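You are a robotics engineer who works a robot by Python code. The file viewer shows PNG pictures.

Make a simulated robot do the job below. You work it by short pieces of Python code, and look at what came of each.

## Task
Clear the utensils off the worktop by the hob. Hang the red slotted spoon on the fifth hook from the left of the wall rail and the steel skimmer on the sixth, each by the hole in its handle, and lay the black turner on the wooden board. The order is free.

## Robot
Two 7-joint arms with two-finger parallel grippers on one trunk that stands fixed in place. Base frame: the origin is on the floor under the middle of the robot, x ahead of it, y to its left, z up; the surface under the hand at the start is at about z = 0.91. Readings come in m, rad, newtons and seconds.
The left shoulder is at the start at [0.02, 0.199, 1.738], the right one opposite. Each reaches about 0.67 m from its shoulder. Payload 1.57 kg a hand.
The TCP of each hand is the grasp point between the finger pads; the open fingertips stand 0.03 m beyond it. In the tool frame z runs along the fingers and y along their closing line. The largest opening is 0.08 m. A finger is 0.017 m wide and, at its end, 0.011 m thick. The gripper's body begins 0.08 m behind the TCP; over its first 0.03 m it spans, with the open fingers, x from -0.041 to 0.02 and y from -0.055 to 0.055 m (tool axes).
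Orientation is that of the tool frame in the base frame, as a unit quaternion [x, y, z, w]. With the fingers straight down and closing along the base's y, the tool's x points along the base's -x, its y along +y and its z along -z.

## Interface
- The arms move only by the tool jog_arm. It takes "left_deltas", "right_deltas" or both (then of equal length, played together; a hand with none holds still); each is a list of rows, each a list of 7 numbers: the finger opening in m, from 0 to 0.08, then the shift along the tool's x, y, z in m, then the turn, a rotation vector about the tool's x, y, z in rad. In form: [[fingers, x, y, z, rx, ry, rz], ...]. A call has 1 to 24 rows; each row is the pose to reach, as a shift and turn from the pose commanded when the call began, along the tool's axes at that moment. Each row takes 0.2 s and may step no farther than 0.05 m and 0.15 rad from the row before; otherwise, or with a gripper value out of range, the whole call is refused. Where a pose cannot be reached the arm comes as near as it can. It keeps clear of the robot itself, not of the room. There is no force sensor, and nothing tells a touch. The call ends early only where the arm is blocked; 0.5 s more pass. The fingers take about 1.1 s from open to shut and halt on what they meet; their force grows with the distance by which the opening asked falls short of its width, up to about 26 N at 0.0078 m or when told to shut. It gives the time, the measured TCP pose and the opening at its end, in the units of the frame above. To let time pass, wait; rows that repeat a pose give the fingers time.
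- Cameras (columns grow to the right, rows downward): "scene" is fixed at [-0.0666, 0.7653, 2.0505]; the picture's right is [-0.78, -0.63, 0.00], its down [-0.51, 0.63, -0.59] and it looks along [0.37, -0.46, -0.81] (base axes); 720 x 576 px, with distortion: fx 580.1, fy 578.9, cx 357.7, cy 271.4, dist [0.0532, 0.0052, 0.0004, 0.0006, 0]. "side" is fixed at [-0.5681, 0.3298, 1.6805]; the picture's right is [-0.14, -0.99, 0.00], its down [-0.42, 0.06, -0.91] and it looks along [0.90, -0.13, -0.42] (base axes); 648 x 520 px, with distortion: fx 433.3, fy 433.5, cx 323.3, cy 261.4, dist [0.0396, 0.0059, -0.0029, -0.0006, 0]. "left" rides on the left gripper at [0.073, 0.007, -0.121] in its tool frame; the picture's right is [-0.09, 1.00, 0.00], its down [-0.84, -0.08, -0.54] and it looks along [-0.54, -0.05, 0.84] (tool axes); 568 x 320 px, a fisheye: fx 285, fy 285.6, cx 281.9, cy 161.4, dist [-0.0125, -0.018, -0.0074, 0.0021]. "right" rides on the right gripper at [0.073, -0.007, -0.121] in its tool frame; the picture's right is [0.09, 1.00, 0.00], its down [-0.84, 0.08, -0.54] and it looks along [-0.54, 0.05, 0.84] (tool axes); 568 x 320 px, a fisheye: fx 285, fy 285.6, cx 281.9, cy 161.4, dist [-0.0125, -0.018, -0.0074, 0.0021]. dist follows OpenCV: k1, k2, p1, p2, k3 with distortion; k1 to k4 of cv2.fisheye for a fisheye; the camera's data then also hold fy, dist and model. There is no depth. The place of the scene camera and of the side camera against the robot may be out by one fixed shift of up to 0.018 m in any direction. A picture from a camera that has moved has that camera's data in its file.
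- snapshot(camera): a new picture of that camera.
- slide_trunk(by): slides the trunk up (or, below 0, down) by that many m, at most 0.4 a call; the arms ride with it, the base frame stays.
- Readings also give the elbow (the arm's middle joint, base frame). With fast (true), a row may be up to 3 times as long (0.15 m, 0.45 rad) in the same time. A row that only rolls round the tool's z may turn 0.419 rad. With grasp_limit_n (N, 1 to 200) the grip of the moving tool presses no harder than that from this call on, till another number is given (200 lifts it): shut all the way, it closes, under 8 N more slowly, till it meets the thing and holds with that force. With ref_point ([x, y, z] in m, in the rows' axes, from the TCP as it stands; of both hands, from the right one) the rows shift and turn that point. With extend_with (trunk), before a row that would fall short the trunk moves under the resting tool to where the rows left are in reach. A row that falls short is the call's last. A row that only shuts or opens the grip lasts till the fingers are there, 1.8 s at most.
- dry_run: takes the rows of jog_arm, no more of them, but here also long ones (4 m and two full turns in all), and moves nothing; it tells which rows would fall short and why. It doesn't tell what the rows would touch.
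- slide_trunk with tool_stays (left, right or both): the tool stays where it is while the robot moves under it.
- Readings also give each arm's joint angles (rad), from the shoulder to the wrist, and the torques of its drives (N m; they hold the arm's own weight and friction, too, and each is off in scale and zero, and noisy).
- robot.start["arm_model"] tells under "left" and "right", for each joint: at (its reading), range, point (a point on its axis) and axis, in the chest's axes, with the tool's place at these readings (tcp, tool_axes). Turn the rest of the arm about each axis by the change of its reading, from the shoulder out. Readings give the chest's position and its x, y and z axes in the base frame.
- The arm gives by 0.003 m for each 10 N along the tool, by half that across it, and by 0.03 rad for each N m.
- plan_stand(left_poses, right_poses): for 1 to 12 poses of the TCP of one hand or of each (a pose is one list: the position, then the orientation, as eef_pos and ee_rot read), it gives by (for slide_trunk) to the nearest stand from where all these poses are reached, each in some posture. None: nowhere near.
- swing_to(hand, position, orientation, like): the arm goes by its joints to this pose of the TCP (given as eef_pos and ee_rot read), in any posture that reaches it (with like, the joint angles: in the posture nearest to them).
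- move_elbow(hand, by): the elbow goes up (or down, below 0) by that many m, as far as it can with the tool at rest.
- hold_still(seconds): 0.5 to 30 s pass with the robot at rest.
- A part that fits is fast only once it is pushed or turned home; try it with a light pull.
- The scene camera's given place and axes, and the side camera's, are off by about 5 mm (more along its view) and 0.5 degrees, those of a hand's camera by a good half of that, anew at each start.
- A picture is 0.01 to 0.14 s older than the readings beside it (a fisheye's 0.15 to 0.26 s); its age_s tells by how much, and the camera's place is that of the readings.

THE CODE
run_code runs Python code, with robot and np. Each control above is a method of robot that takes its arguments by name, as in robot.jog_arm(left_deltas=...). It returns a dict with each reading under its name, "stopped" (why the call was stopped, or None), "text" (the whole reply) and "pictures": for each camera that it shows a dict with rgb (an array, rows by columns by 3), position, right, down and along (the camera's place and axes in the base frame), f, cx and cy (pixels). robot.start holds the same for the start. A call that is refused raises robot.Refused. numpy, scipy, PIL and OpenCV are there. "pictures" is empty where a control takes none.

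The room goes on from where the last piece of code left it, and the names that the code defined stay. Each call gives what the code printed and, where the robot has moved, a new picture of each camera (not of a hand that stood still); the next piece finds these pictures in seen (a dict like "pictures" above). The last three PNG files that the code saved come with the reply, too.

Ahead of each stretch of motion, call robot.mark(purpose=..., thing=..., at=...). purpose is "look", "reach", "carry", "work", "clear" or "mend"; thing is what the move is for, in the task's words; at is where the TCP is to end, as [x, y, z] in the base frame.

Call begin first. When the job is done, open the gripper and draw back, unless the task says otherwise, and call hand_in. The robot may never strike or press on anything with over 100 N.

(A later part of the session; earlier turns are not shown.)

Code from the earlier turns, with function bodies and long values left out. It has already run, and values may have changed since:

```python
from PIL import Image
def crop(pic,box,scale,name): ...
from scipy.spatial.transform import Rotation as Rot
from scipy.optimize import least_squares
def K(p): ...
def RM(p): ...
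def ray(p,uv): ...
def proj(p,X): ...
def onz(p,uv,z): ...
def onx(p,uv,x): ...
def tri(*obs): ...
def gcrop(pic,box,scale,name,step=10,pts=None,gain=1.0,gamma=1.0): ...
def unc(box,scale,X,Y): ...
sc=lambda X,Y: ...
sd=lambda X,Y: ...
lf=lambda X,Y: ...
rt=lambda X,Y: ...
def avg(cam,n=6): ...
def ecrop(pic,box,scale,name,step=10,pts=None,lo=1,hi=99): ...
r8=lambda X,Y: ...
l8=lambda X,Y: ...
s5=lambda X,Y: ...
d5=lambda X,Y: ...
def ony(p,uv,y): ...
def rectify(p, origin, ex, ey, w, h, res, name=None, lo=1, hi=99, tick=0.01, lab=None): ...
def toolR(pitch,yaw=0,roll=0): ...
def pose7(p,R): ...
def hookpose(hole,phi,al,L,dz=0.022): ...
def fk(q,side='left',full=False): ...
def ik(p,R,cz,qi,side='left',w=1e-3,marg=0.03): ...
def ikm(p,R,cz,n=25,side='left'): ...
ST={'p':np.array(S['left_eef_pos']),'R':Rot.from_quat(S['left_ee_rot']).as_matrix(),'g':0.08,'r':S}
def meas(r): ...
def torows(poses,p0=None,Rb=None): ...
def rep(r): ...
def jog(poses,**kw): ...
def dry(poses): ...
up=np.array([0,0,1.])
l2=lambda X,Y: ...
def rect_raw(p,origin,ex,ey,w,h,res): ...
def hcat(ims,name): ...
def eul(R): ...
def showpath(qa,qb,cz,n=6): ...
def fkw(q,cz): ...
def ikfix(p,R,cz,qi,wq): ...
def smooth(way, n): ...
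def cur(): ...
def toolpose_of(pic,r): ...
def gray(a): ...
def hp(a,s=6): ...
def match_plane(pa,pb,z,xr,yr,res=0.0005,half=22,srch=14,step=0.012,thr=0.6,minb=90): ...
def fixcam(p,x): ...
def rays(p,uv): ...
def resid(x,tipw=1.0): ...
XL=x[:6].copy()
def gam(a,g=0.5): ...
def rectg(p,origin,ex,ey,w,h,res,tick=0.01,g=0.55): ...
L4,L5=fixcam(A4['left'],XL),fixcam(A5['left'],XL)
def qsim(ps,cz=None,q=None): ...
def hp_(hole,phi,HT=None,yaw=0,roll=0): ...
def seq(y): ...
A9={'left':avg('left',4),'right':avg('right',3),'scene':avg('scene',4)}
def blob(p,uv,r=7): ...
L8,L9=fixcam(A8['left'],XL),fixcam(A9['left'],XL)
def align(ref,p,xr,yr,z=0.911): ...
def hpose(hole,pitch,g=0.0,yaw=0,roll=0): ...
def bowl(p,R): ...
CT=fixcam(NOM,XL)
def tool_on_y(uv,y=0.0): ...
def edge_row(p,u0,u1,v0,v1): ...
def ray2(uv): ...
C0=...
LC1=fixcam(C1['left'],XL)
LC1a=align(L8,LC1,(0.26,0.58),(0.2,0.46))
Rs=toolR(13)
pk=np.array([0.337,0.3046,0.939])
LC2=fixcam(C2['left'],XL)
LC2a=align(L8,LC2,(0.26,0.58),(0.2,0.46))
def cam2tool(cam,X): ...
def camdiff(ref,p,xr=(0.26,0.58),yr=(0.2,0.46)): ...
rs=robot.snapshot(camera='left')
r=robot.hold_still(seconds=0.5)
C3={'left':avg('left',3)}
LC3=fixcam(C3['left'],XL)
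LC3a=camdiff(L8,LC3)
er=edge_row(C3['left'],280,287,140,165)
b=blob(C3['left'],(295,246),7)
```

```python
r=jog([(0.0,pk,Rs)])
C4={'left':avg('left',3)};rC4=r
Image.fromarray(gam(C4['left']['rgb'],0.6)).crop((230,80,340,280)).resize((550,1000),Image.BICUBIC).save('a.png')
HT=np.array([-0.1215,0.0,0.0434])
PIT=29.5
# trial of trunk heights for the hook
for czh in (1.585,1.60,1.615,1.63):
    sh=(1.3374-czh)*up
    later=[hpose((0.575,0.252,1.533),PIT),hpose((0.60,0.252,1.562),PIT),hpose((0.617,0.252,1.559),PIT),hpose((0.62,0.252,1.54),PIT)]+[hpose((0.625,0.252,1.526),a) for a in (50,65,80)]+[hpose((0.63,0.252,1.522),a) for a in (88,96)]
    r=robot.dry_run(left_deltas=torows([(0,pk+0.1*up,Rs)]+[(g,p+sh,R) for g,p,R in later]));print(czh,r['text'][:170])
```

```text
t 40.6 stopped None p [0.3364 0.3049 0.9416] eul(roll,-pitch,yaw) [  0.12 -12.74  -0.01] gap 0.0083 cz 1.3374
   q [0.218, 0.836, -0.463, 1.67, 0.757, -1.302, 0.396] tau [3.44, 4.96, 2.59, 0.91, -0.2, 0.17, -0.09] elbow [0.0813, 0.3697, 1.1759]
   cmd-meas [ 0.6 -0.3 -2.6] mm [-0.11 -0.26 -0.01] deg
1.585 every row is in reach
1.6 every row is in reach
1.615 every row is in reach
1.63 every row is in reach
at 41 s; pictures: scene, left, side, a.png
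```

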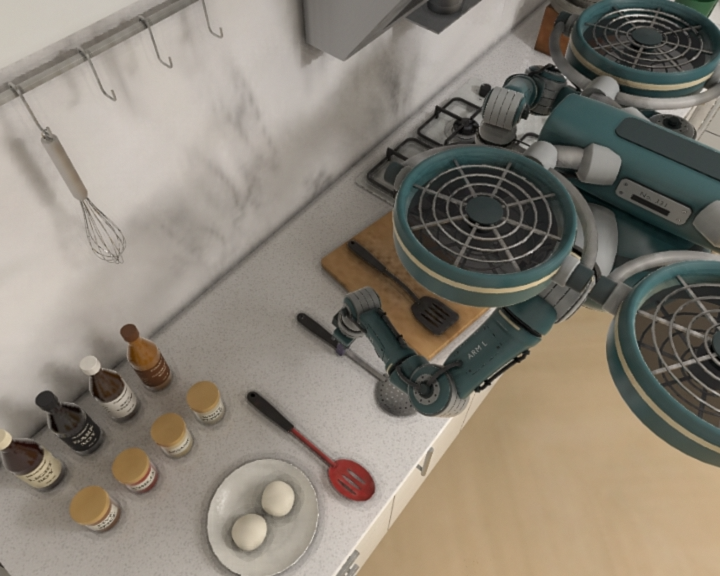

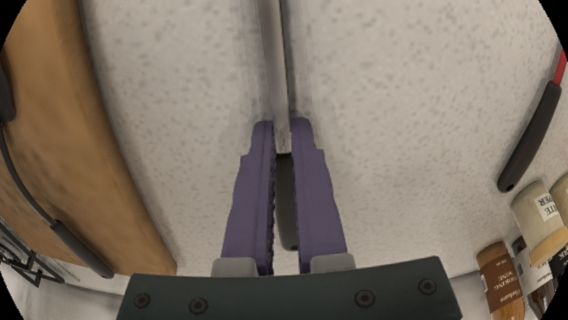

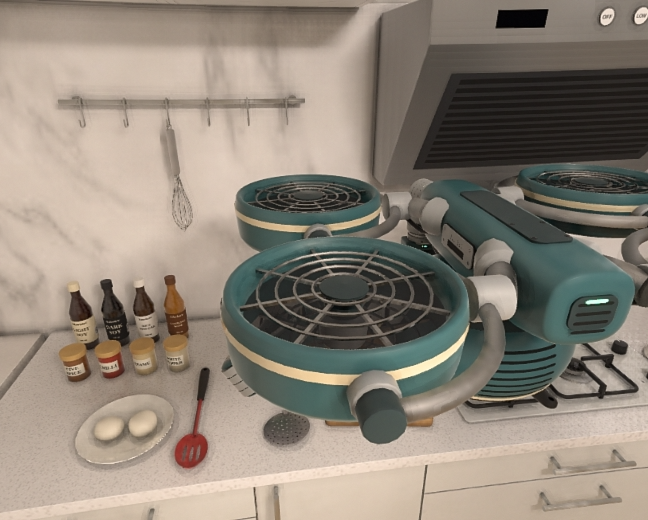

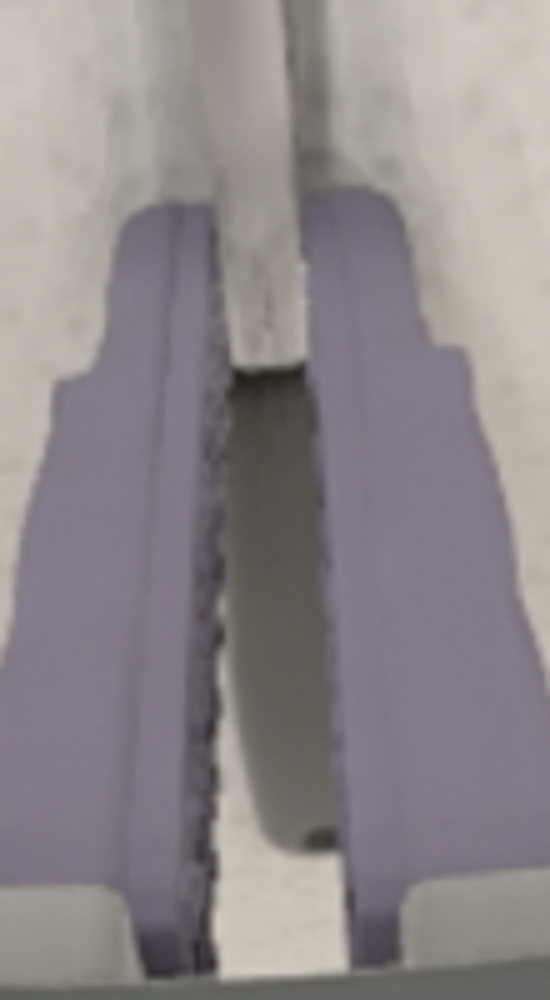

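```python
SL=0.265
gA,pA,RA=hpose((0.58,0.258,1.533),PIT)
pA0=pA-SL*up
way=[cur(),(0,pk+0.035*up,Rs),(0,pk+[0.022,-0.006,0.10],toolR(16)),(0,pA0,RA)]
ps=smooth(way,19);Q=qsim(ps)
robot.mark(purpose="carry",thing="steel skimmer",at=[float(v) for v in pA])
r=jog(ps)
D0={'left':avg('left',3),'scene':avg('scene',4),'right':avg('right',3)};rD0=r
hcat([Image.fromarray(gam(a['left']['rgb'],0.6)).crop((230,80,340,280)).resize((550,1000),Image.BICUBIC) for a in (C4,D0)],'a.png')
```

```text
max joint speed [0.37 0.14 0.08 0.23 0.13 0.25 0.08] end [ 1.14  0.67 -0.48  1.68  0.87 -1.93  0.47] err 0.0
t 44.8 stopped None p [0.4533 0.2586 1.2453] eul(roll,-pitch,yaw) [  0.09 -29.66   0.09] gap 0.0082 cz 1.3375
   q [1.22, 0.766, -0.648, 1.679, 0.995, -1.829, 0.553] tau [8.35, 2.12, 4.22, 1.13, -0.29, 0.59, -0.06] elbow [0.2002, 0.3536, 1.2946]
   cmd-meas [-0.4194 -0.6     0.644 ] mm [-0.08  0.16 -0.14] deg
at 45 s; pictures: scene, left, side, a.png
```

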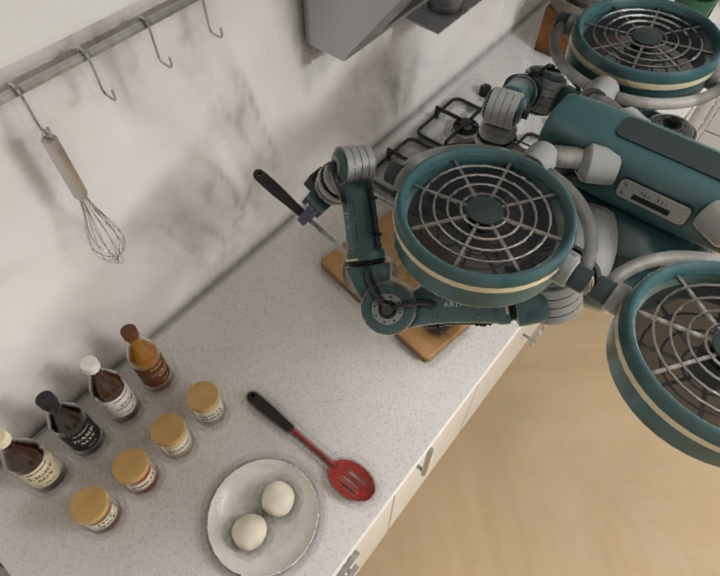

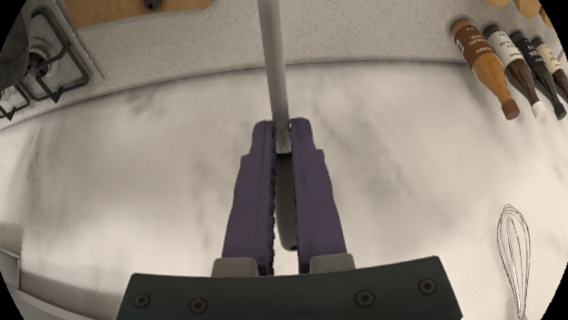

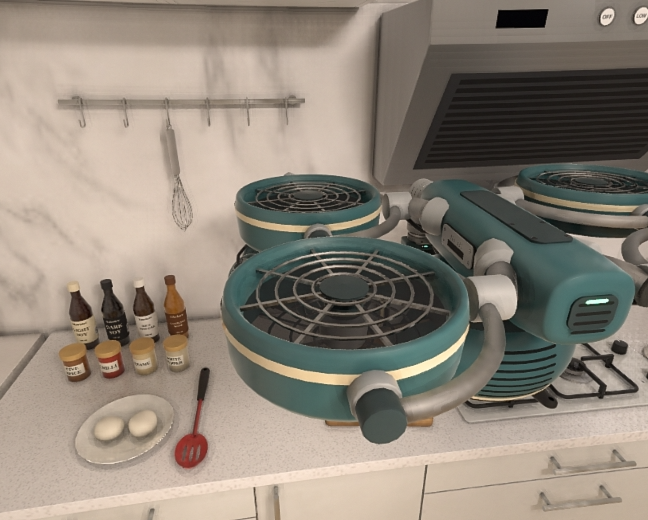

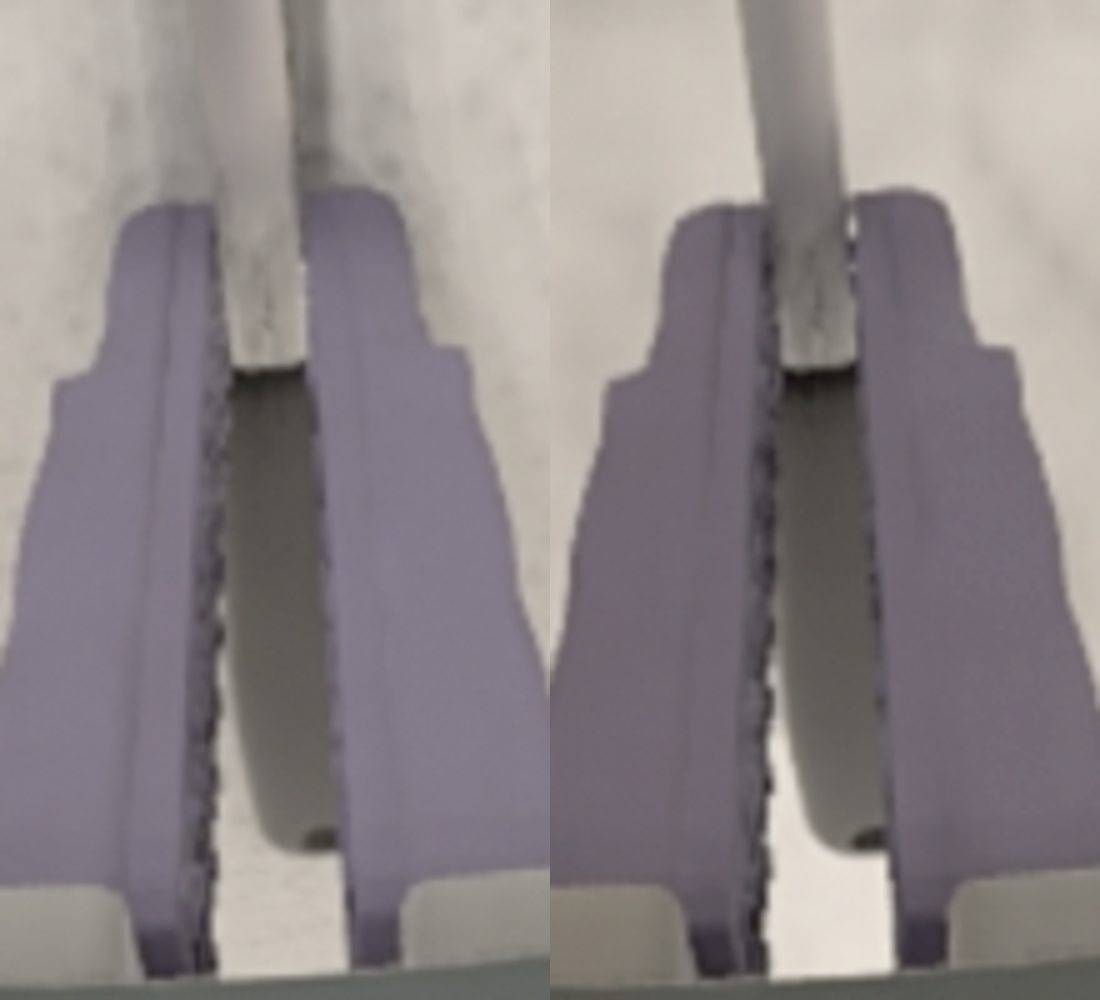

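```python
r=robot.slide_trunk(by=SL);ST['r']=r;ST['p']=ST['p']+SL*up;rep(r)
def settle_pics(n=4,cams=('left','scene')):
    r=robot.hold_still(seconds=0.5);ST['r']=r
    o={c:avg(c,n) for c in cams};o['r']=r;return o
D1=settle_pics(5,('left','scene','right'));rep(D1['r'])
ecrop(D1['left'],(250,215,568,320),4.5,'a.png',step=20)
ecrop(D1['left'],(262,225,312,285),16,'b.png',step=5)
gcrop(D1['scene'],(130,0,330,130),6,'c.png',gamma=0.7)
```

```text
t 48.3 stopped None p [0.4531 0.2587 1.5095] eul(roll,-pitch,yaw) [  0.09 -29.66   0.09] gap 0.0082 cz 1.6004
   q [1.229, 0.771, -0.656, 1.676, 1.002, -1.826, 0.553] tau [9.12, 1.71, 4.21, 0.7, -0.18, 0.39, -0.08] elbow [0.1986, 0.3528, 1.5599]
   cmd-meas [-0.2194 -0.7     1.444 ] mm [-0.08  0.16 -0.14] deg
t 48.9 stopped None p [0.4531 0.2588 1.51  ] eul(roll,-pitch,yaw) [  0.09 -29.66   0.09] gap 0.0082 cz 1.6003
   q [1.23, 0.771, -0.656, 1.676, 1.004, -1.827, 0.553] tau [8.83, 1.2, 3.91, 0.76, -0.24, 0.46, -0.08] elbow [0.1986, 0.3528, 1.5599]
   cmd-meas [-0.2194 -0.8     0.944 ] mm [-0.08  0.16 -0.14] deg
at 49 s; pictures: scene, right, left, side, a.png, b.png, c.png
```

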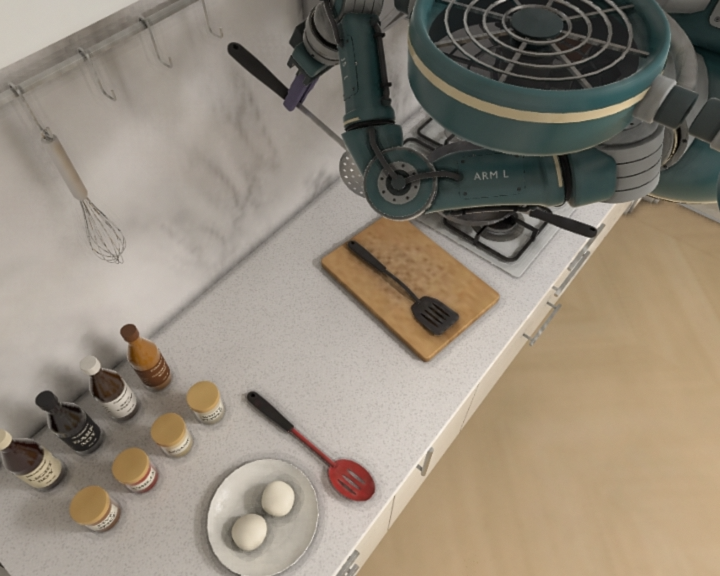

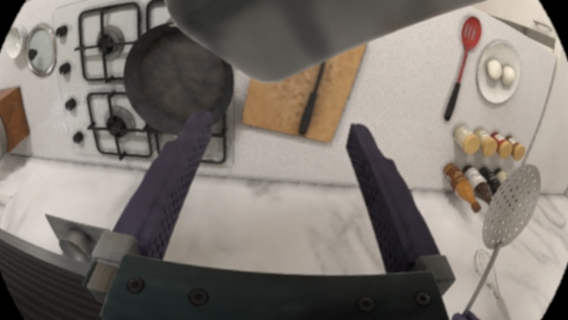

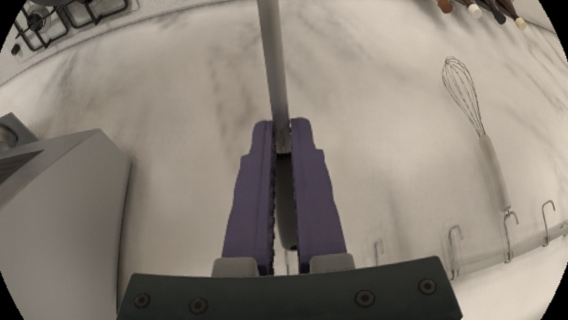

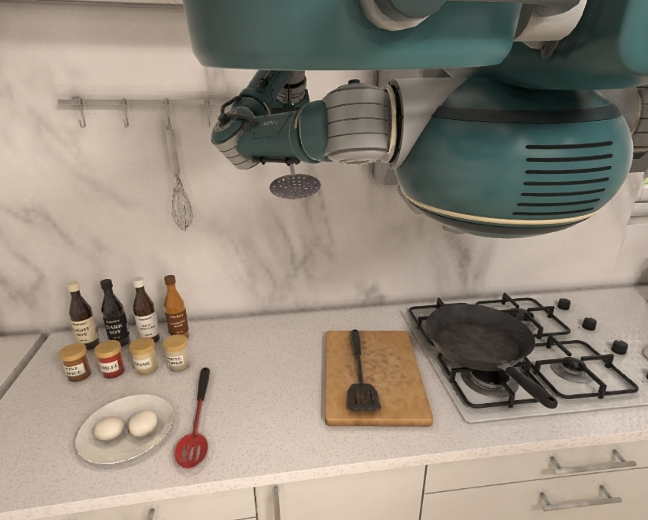

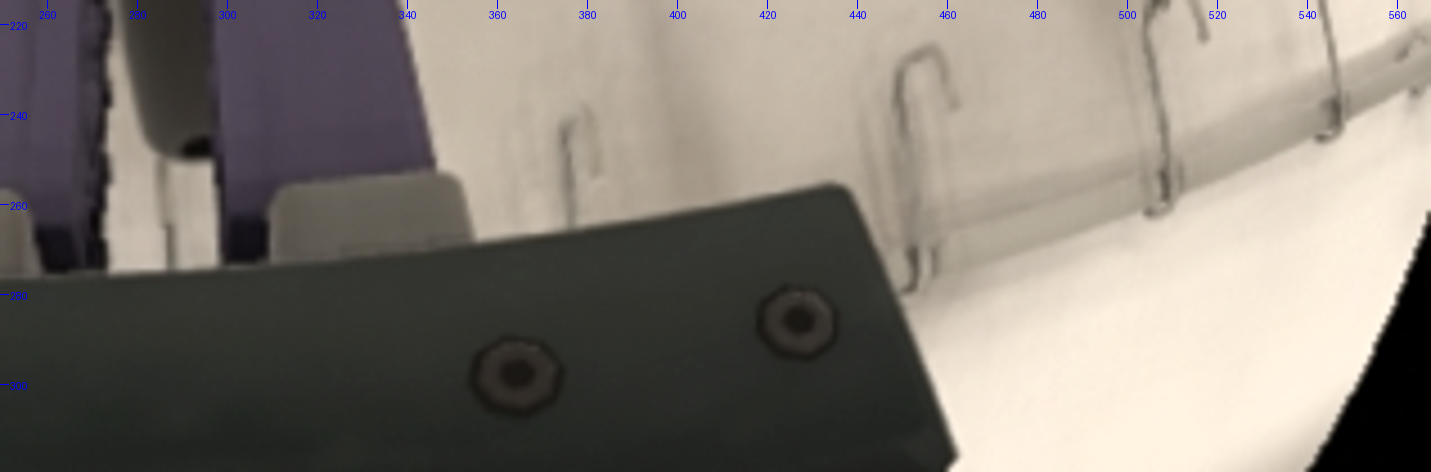

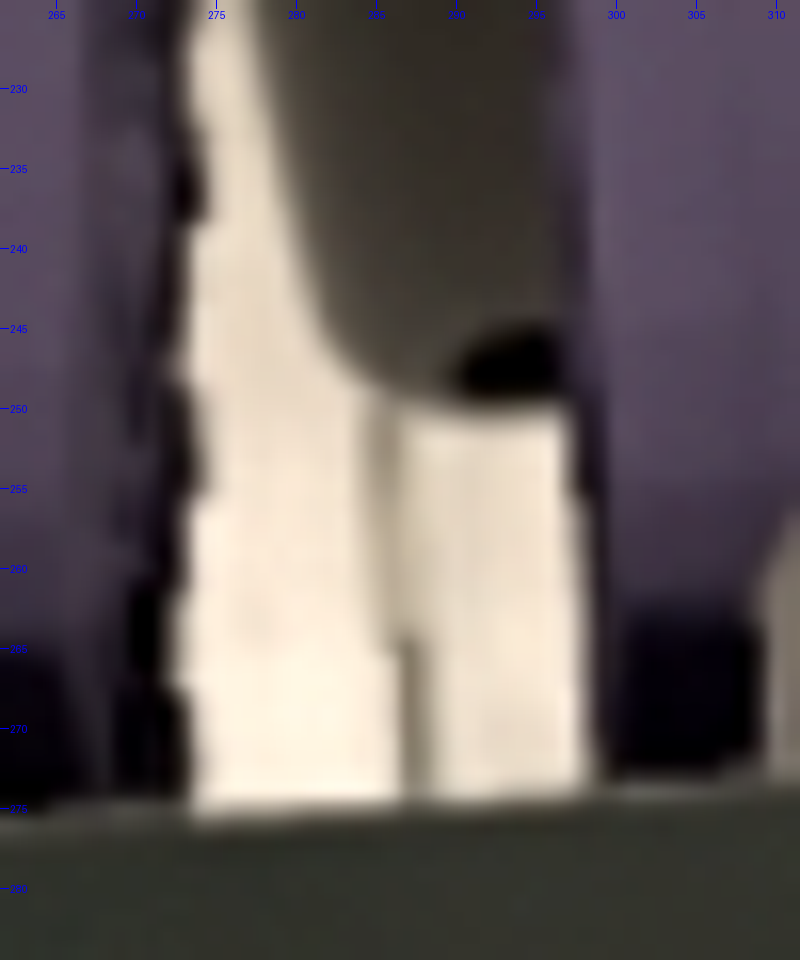

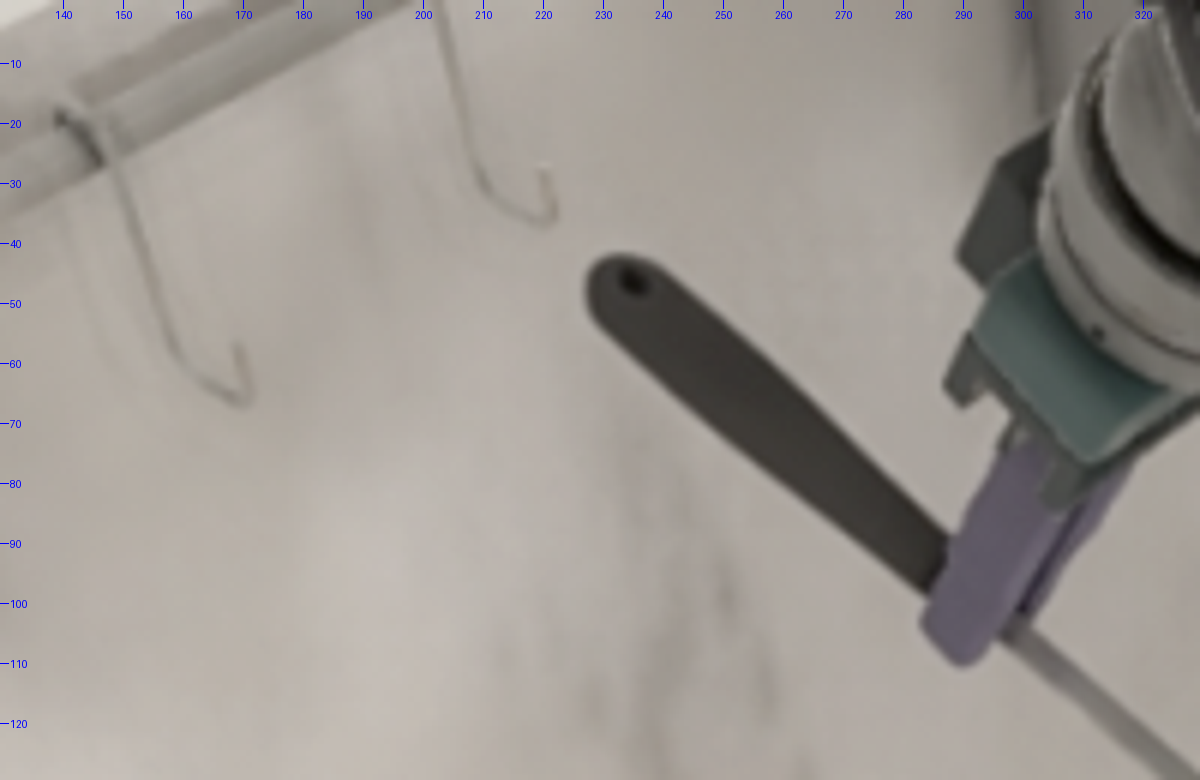

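```python
from scipy.ndimage import map_coordinates, gaussian_filter
def hookcurve(h,y,s):
    # s: arc length from the tip end back along the wire
    xs,zb,W,r1,r2,lean,lt=h; a=np.pi/2-lean
    c2=np.array([xs-W+r2,zb+r2]);c1=np.array([xs-r1,zb+r1]);fl=c1[0]-c2[0]
    e=c2+r2*np.array([-np.sin(a),-np.cos(a)]);d=np.array([-np.sin(lean),np.cos(lean)])
    o=[]
    for t in np.atleast_1d(s):
        if t<lt: p=e+d*(lt-t)
        elif t<lt+r2*a: b=a-(t-lt)/r2;p=c2+r2*np.array([-np.sin(b),-np.cos(b)])
        elif t<lt+r2*a+fl: p=np.array([c2[0]+t-lt-r2*a,zb])
        elif t<lt+r2*a+fl+r1*np.pi/2: b=(t-lt-r2*a-fl)/r1;p=c1+r1*np.array([np.sin(b),-np.cos(b)])
        else: p=np.array([xs,c1[1]+t-lt-r2*a-fl-r1*np.pi/2])
        o.append([p[0],y,p[1]])
    return np.array(o)
LD1=fixcam(D1['left'],XL)
h0_=np.array([0.648,1.523,0.029,0.008,0.009,np.radians(11),0.013])
ss=np.arange(0,0.09,0.003)
for nm,uv in (('6',(286.5,264.8)),('5',(382,254)),('4',(461.5,238)),('3',(517,223.5)),('2',(554.5,210))):
    print(nm,[onx(LD1,uv,x).round(4) for x in (0.612,0.617,0.622)])
ecrop(D1['left'],(360,215,480,290),11,'a.png',pts=np.vstack([proj(LD1,hookcurve(h0_,0.252+0.1*i,ss)) for i in (1,2)]),lo=35,hi=100)
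ecrop(D1['left'],(490,185,568,270),11,'b.png',pts=np.vstack([proj(LD1,hookcurve(h0_,0.252+0.1*i,ss)) for i in (3,4)]),lo=1,hi=100)
ecrop(A9['scene'],(90,0,240,110),9,'c.png',lo=1,hi=95)
```

```text
6 [array([0.612 , 0.2504, 1.5446]), array([0.617 , 0.2501, 1.544 ]), array([0.622 , 0.2499, 1.5435])]
5 [array([0.612 , 0.3468, 1.5437]), array([0.617 , 0.3482, 1.5431]), array([0.622 , 0.3496, 1.5425])]
4 [array([0.612 , 0.4443, 1.5426]), array([0.617 , 0.4475, 1.5419]), array([0.622 , 0.4506, 1.5413])]
3 [array([0.612 , 0.5402, 1.5434]), array([0.617 , 0.5451, 1.5427]), array([0.622 , 0.5499, 1.5421])]
2 [array([0.612 , 0.6383, 1.5433]), array([0.617 , 0.6449, 1.5427]), array([0.622 , 0.6515, 1.5421])]
at 49 s; pictures: a.png, b.png, c.png
```

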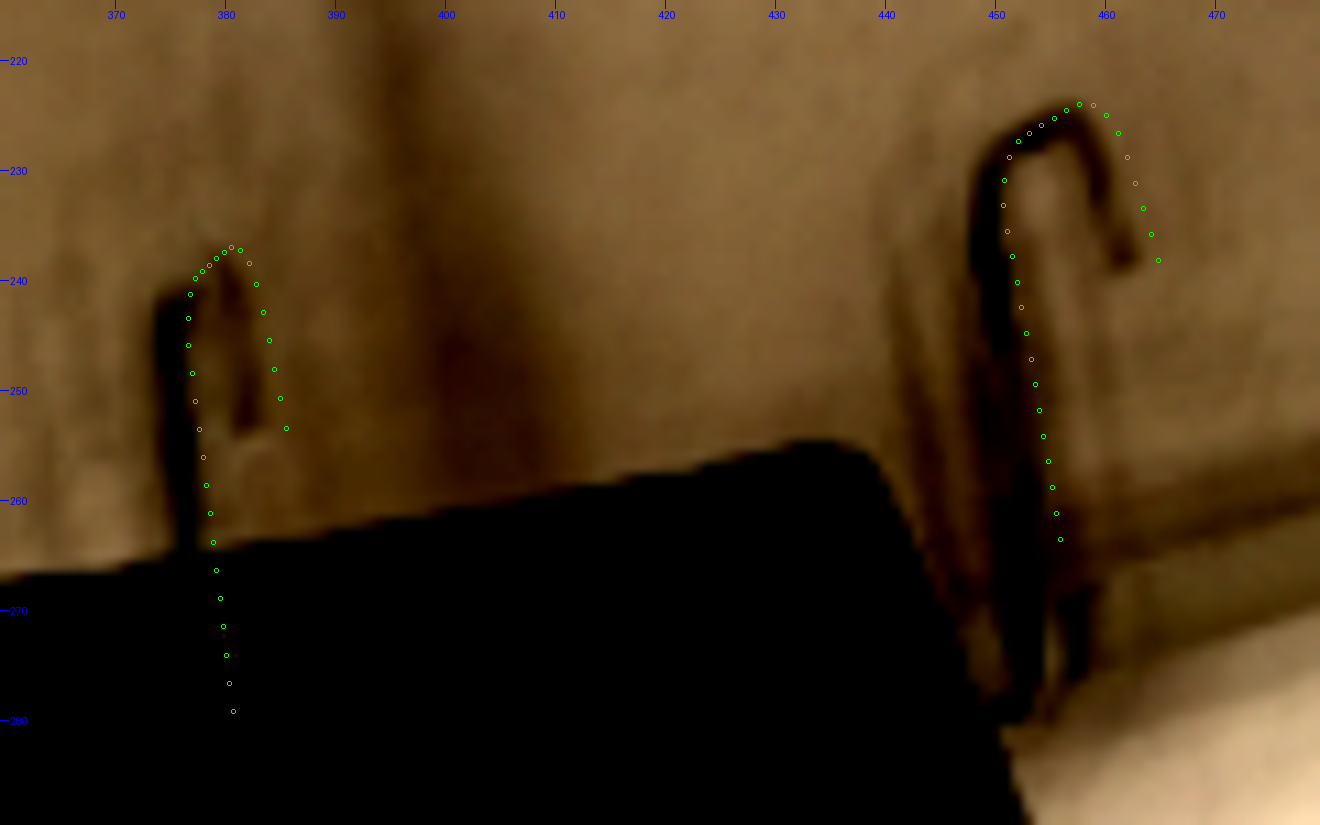

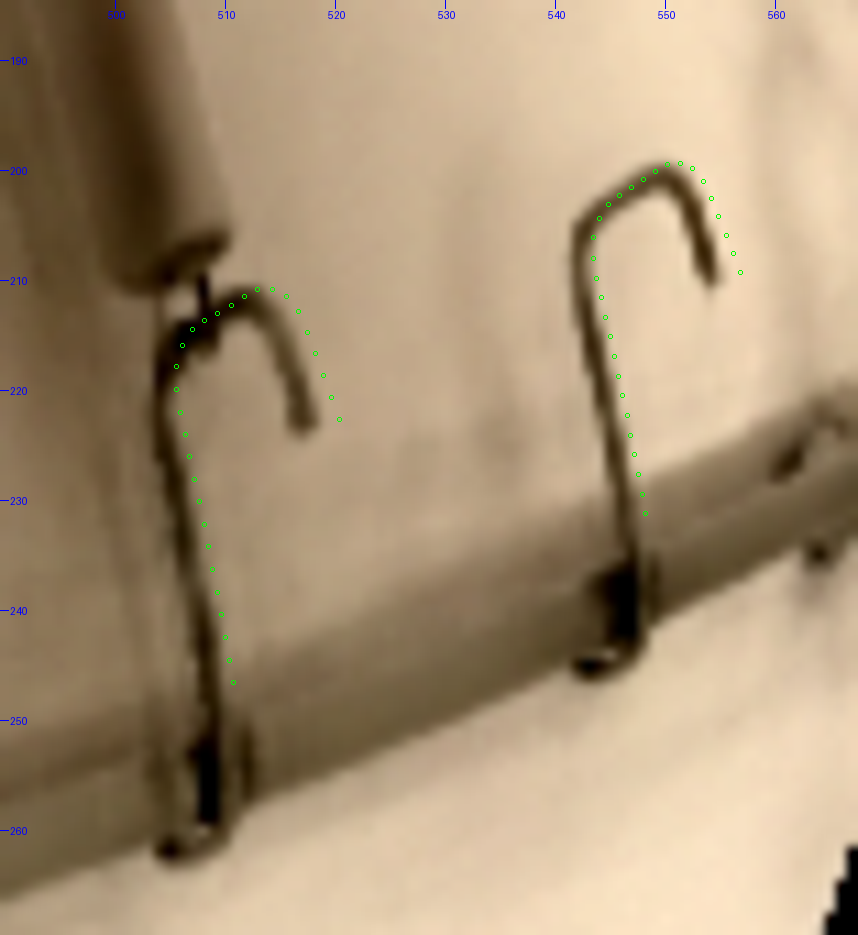

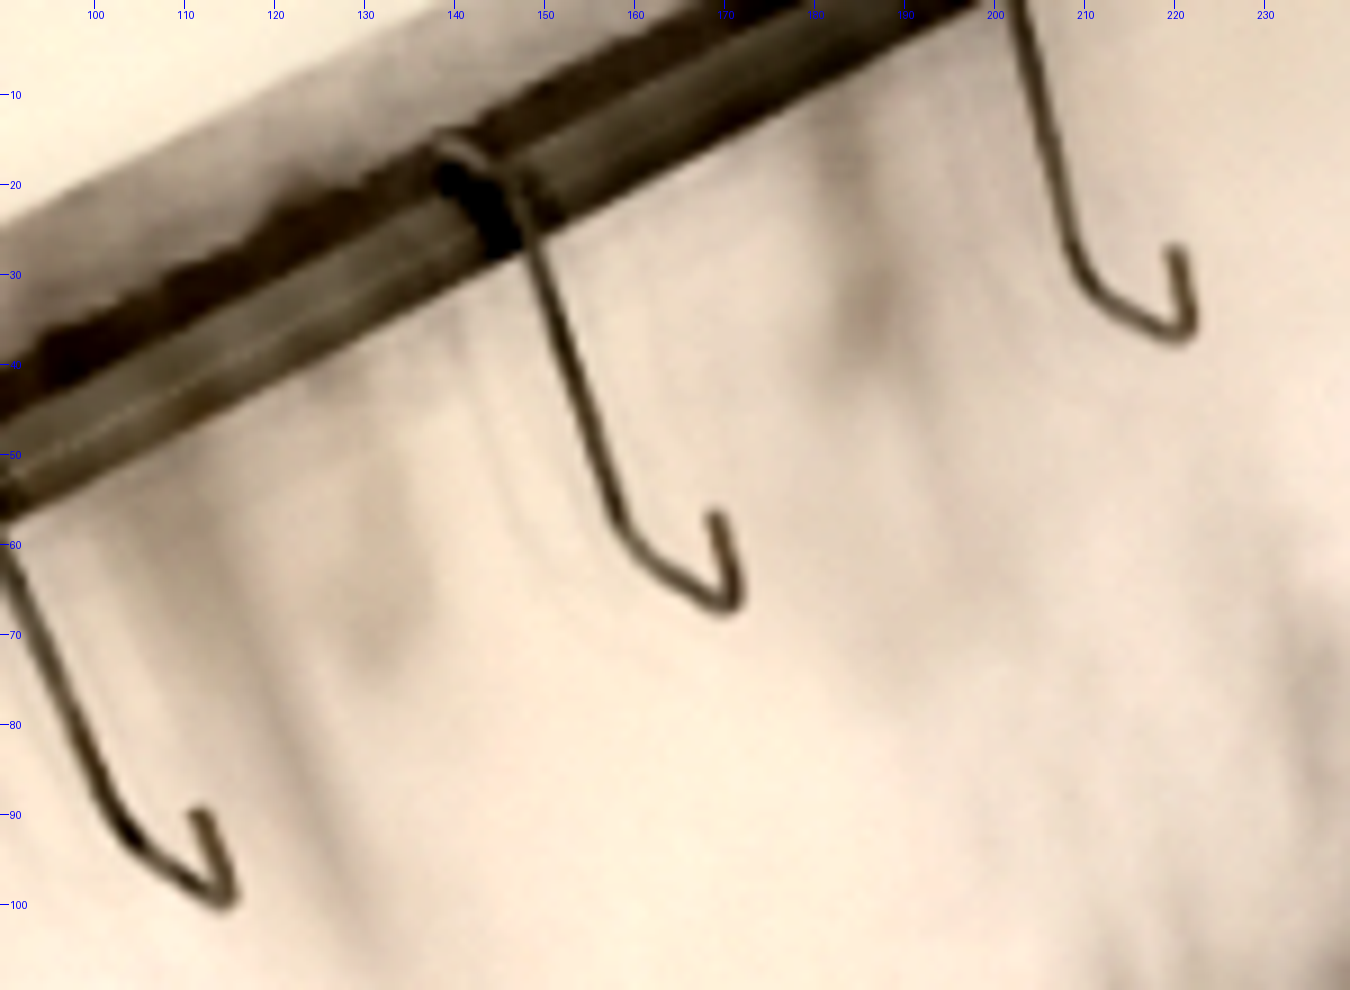

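```python
def ridge_pts(pic,curve_uv,rng_=2.5,minc=2.0):
    g=gaussian_filter(gray(pic['rgb']),0.6);out=[]
    t=np.gradient(curve_uv,axis=0);t/=np.linalg.norm(t,axis=1)[:,None]+1e-9;n=np.c_[-t[:,1],t[:,0]]
    k=np.arange(-rng_-2.2,rng_+2.21,0.1)
    for i,(c,nn) in enumerate(zip(curve_uv,n)):
        xy=c+k[:,None]*nn
        if xy.min()<1 or xy[:,0].max()>g.shape[1]-2 or xy[:,1].max()>g.shape[0]-2: continue
        pr=map_coordinates(g,[xy[:,1],xy[:,0]],order=3,prefilter=False)
        if pr.min()<55: continue
        w=22;resp=np.minimum(pr[:-2*w],pr[2*w:])*0.3+0.7*(pr[:-2*w]+pr[2*w:])/2-pr[w:-w];j=np.argmax(resp)
        if resp[j]>minc and 0<j<len(resp)-1: out.append((i,c+k[w+j]*nn,nn))
    return out
SC=A9['scene']
def shiftcam(p,x):
    q=dict(p);q['position']=np.array(p['position'])+x[:3]
    R2=Rot.from_rotvec(x[3:6]).as_matrix()@RM(p);q['right'],q['down'],q['along']=R2.T;return q
def holeT(uv,rng_):
    o,d=ray(CT,uv);return o+d*rng_
def tool2world(cam,X): return cam['position']+RM(cam)@(RM(CT).T@(np.array(X)-CT['position']))
# hole pixel: left edge of the blob plus half its width
bC3=blob(C3['left'],(295,247),7)
def hole_shift(pa,pb,box=(277,228,294,256)):
    ga,gb=gray(pa['rgb']),gray(pb['rgb']);x0,y0,x1,y1=box
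    yy,xx=np.mgrid[y0:y1,x0:x1];ta=ga[y0:y1,x0:x1]
    def f(s):
        tb=map_coordinates(gb,[yy+s[1],xx+s[0]],order=3);A=np.c_[tb.ravel(),np.ones(tb.size)]
        return A@np.linalg.lstsq(A,ta.ravel(),rcond=None)[0]-ta.ravel()
    return least_squares(f,[0.01,0.01],x_scale=1.0,diff_step=None).x
sh=hole_shift(C3['left'],D1['left']);print('hole shift',sh,hole_shift(C3['left'],C4['left']))
RNG_H=np.linalg.norm(np.array([-0.1215,-0.0004,0.0434])-CT['position']);print(RNG_H)
huv=bC3[0]+sh;HT=holeT(huv,RNG_H);print(huv,HT)
hs=blob(D1['scene'],(235,46),6);print('scene hole',hs)
ss=np.arange(0.002,0.088,0.0015)
x=np.r_[0.652,1.523,0.028,0.008,0.009,np.radians(11),0.013, 0.25,0.1, -0.004,-0.005,0.0,0,0,0, 0.0]
tipobs={'L':{0:(286.3,264.6),1:(382,253.3),2:(461.5,238),3:(517,223.2),4:(554.3,209.7)},'S':{0:(220.1,27.3),1:(169.0,56.9),2:(111.6,89.8)}}
def fit_hooks(x,use_ridge=True,rr=2.0):
    cams=lambda x:{'L':LD1,'S':shiftcam(SC,x[9:15])}
    R_=[]
    if use_ridge:
        for c,idx in (('L',(1,2,3,4)),('S',(0,1,2))):
            for i in idx:
                cam=cams(x)[c];uv=proj(cam,hookcurve(x[:7],x[7]+i*x[8],ss));rp=ridge_pts(cam,uv,rr)
                if rp: R_.append((c,i,ss[[t[0] for t in rp]],np.array([t[1] for t in rp]),np.array([t[2] for t in rp])))
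    def f(x):
        cm=cams(x);o=[]
        for c,i,s_,uv,n in R_: o.append(np.sum((proj(cm[c],hookcurve(x[:7],x[7]+i*x[8],s_)).reshape(-1,2)-uv)*n,1)/0.6)
        for c in tipobs:
            for i,uv in tipobs[c].items(): o.append((proj(cm[c],hookcurve(x[:7],x[7]+i*x[8],0.0))-uv)/0.4)
        o.append((proj(cm['S'],tool2world(LD1,holeT(huv,RNG_H+x[15])))-hs[0])/0.3)
        o+=[[(x[8]-0.1)/0.0005,x[15]/0.0015],x[9:12]/0.012,x[12:15]/0.008,(x[:7]-x00[:7])/np.array([.01,.01,.003,.003,.003,.1,.005])]
        return np.concatenate(o)
    s=least_squares(f,x,loss='soft_l1',x_scale=0.001);cov=np.linalg.inv(s.jac.T@s.jac)
    return s.x,cov,R_,s
x00=x.copy()
x,cov,_,s=fit_hooks(x,False)
for it in range(3): x,cov,R_,s=fit_hooks(x,True,2.0)
print('hook',x[:7],np.degrees(x[5]),'y6,dy',x[7:9],'scene',x[9:15],'range corr',x[15],'rms',np.sqrt(np.mean(s.fun**2)));print('sd',np.sqrt(np.diag(cov))*1000)
XH=x.copy();print('tip',hookcurve(x[:7],x[7],0.0),'hole',tool2world(LD1,holeT(huv,RNG_H+x[15])))
SCc=shiftcam(SC,x[9:15]);s2=np.arange(0,0.09,0.003)
ecrop(D1['left'],(262,185,568,290),4.8,'a.png',step=20,pts=np.vstack([proj(LD1,hookcurve(x[:7],x[7]+x[8]*i,s2)) for i in range(5)]),lo=25,hi=100)
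ecrop(SC,(90,0,240,110),9,'b.png',lo=1,hi=95,pts=np.vstack([proj(SCc,hookcurve(x[:7],x[7]+x[8]*i,s2)) for i in range(3)]))
```

```text
hole shift [ 0.0434 -0.0044] [-0.0299  0.0505]
0.2546452677157739
[294.6433 247.1877] [-0.1215 -0.0003  0.0434]
scene hole (array([235.0695,  46.5153]), np.float64(4.375), np.float64(4.5))
hook [0.6507 1.5242 0.0284 0.0099 0.0087 0.0737 0.01  ] 4.225190406773844 y6,dy [0.2504 0.0998] scene [ 0.0015 -0.0048 -0.0037 -0.0031  0.0016  0.0026] range corr 0.0011651914269767336 rms 0.5058466974080763
sd [ 1.4526  0.2965  0.414   0.8037  0.8918 49.5738  1.1966  0.1959  0.4504  4.9493  4.1185  5.51    3.4741  6.1352  4.1015  1.3355]
tip [[0.6216 0.2504 1.5422]] hole [0.581  0.2601 1.5329]
at 49 s; pictures: a.png, b.png
```

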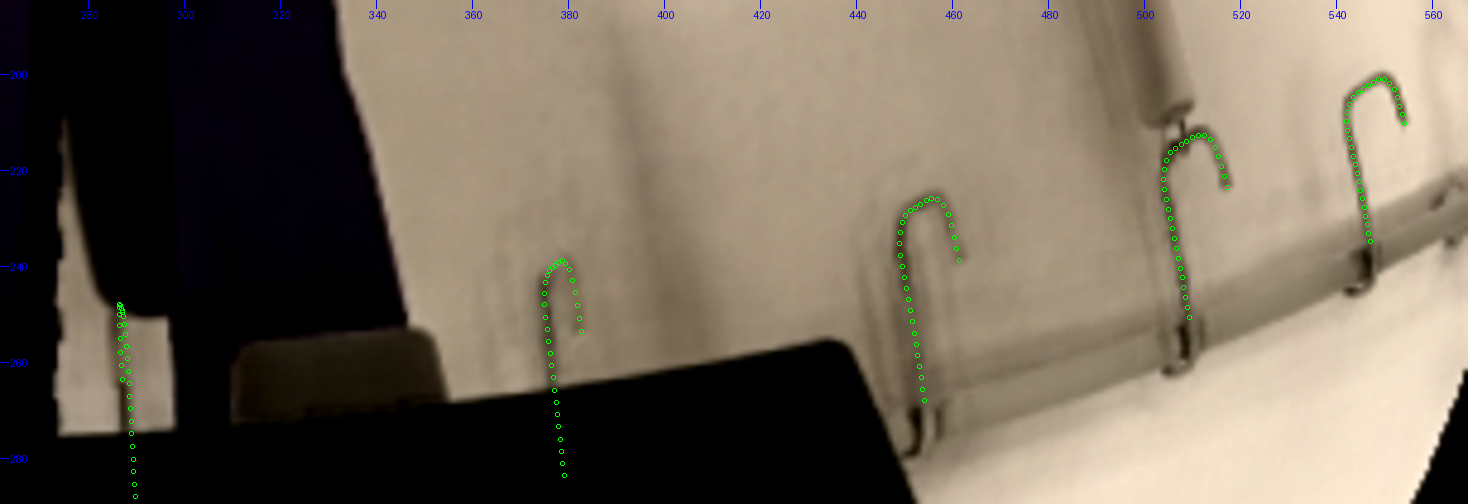

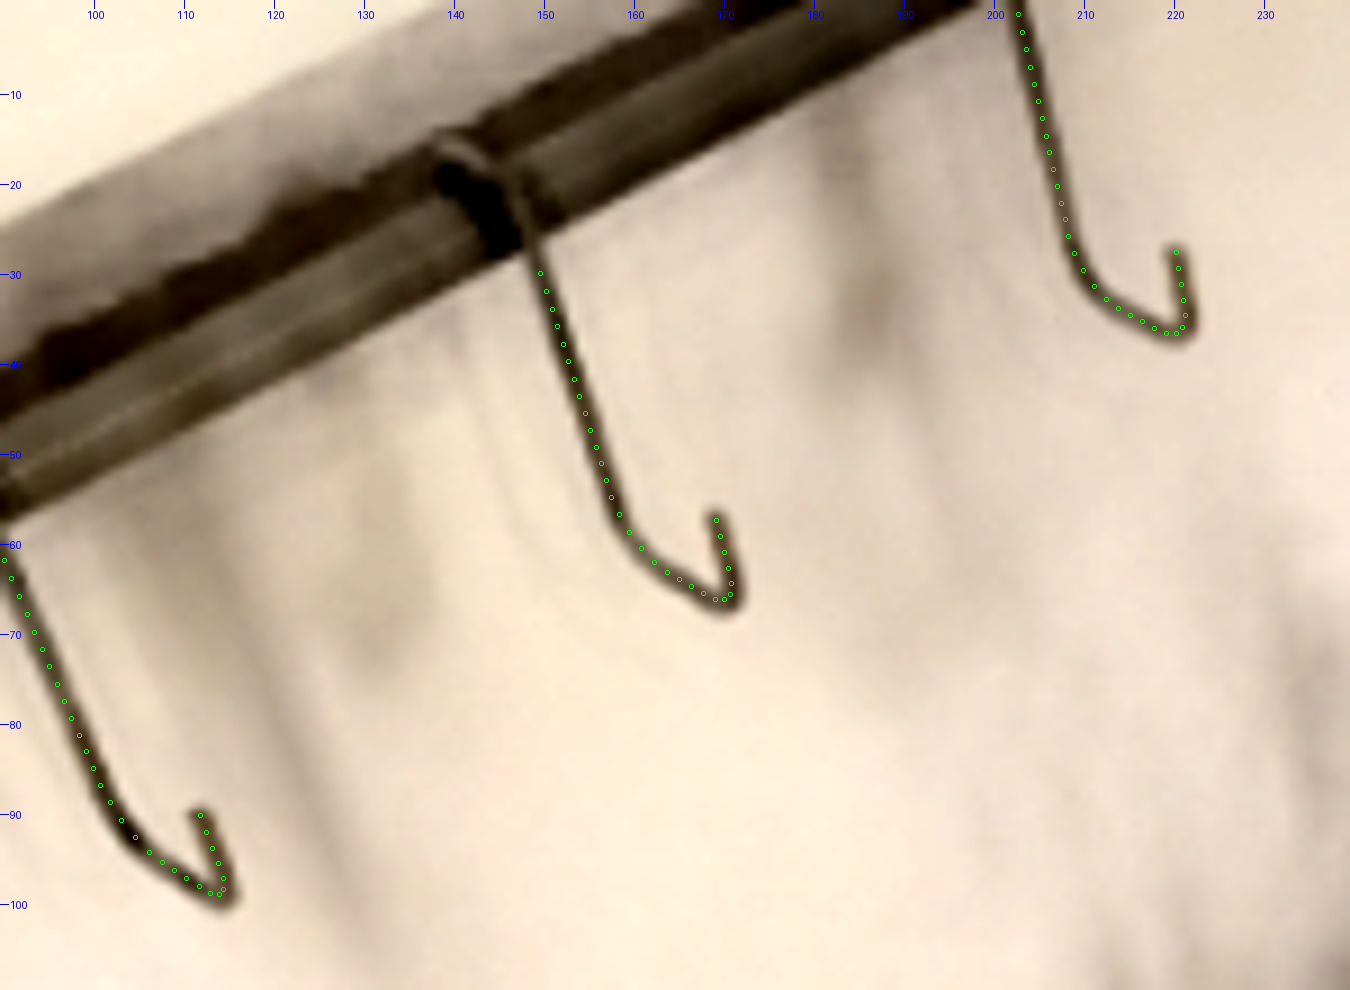

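```python
RH=RNG_H+XH[15];HT=holeT(huv,RH)
HK=XH[:7].copy();Y6=0.2501;DY=XH[8]
PHI0=-10.4   # handle slope = pitch + PHI0
def nvec(phi): return np.array([-np.sin(np.radians(phi)),0,np.cos(np.radians(phi))])
def cmd_hole(): return ST['p']+ST['R']@HT
tip=hookcurve(HK,Y6,0.0)[0]+[0,0,0.0004];dv=nvec(6)
hole_now=tool2world(LD1,HT);OFF=cmd_hole()-hole_now;print('off',OFF)
PIT=26.5
tgt=tip+0.0095*dv+0.0045*nvec(PIT+PHI0);print(tgt)
way=[cur(),hpose(np.array([0.596,0.2545,1.555])+OFF,27.8),hpose(tgt+OFF+[-0.008,0,0.003],PIT),hpose(tgt+OFF,PIT)]
ps=smooth(way,10);qsim(ps)
print(np.array([p+R@HT-OFF for g,p,R in ps]));print('wrist',ps[-1][1]-0.21*ps[-1][2][:,2])
r=dry(ps+[hpose((0.623,0.25,1.535),PIT+5)]+[hpose((0.627,0.25,1.526),a) for a in (50,65,80)]+[hpose((0.632,0.25,1.522),a) for a in (88,96)])
if 'every row' in r['text']:
    robot.mark(purpose="carry",thing="steel skimmer",at=[float(v) for v in ps[-1][1]])
    r=jog(ps)
    D2=settle_pics(5);rep(D2['r'])
    ecrop(D2['left'],(262,195,568,300),4.8,'a.png',step=20)
    gcrop(D2['scene'],(190,0,260,60),14,'b.png',gamma=0.7,step=5)
```

```text
off [ 0.0001 -0.0025 -0.0001]
[0.6194 0.2501 1.5564]
max joint speed [0.16 0.15 0.07 0.32 0.05 0.08 0.11] end [ 1.46  0.58 -0.74  1.28  0.95 -1.84  0.41] err 0.0
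[[0.5821 0.2596 1.5365]
 [0.584  0.2587 1.5411]
 [0.5868 0.2577 1.5459]
 [0.5904 0.2564 1.5504]
 [0.5947 0.2549 1.5541]
 [0.5996 0.2531 1.5568]
 [0.6055 0.2511 1.5587]
 [0.6111 0.2501 1.5594]
 [0.6158 0.2501 1.5583]
 [0.6194 0.2501 1.5564]]
wrist [0.3965 0.248  1.7291]
every row is in reach
t 51.1 stopped None p [0.491  0.2491 1.5404] eul(roll,-pitch,yaw) [  0.25 -26.6   -0.06] gap 0.0082 cz 1.602
   q [1.47, 0.588, -0.773, 1.272, 0.972, -1.824, 0.417] tau [10.09, 0.81, 3.39, 1.44, -0.25, 0.56, -0.02] elbow [0.2282, 0.3159, 1.5982]
   cmd-meas [-0.7697 -1.1147  0.7688] mm [-0.22  0.1  -0.05] deg
t 51.6 stopped None p [0.4909 0.2491 1.5406] eul(roll,-pitch,yaw) [  0.25 -26.71  -0.06] gap 0.0082 cz 1.602
   q [1.468, 0.59, -0.773, 1.276, 0.972, -1.824, 0.419] tau [9.81, 1.02, 3.57, 1.4, -0.16, 0.48, -0.08] elbow [0.2319, 0.318, 1.5999]
   cmd-meas [-0.6697 -1.1147  0.5688] mm [-0.22  0.21 -0.05] deg
at 52 s; pictures: scene, left, side, a.png, b.png
```

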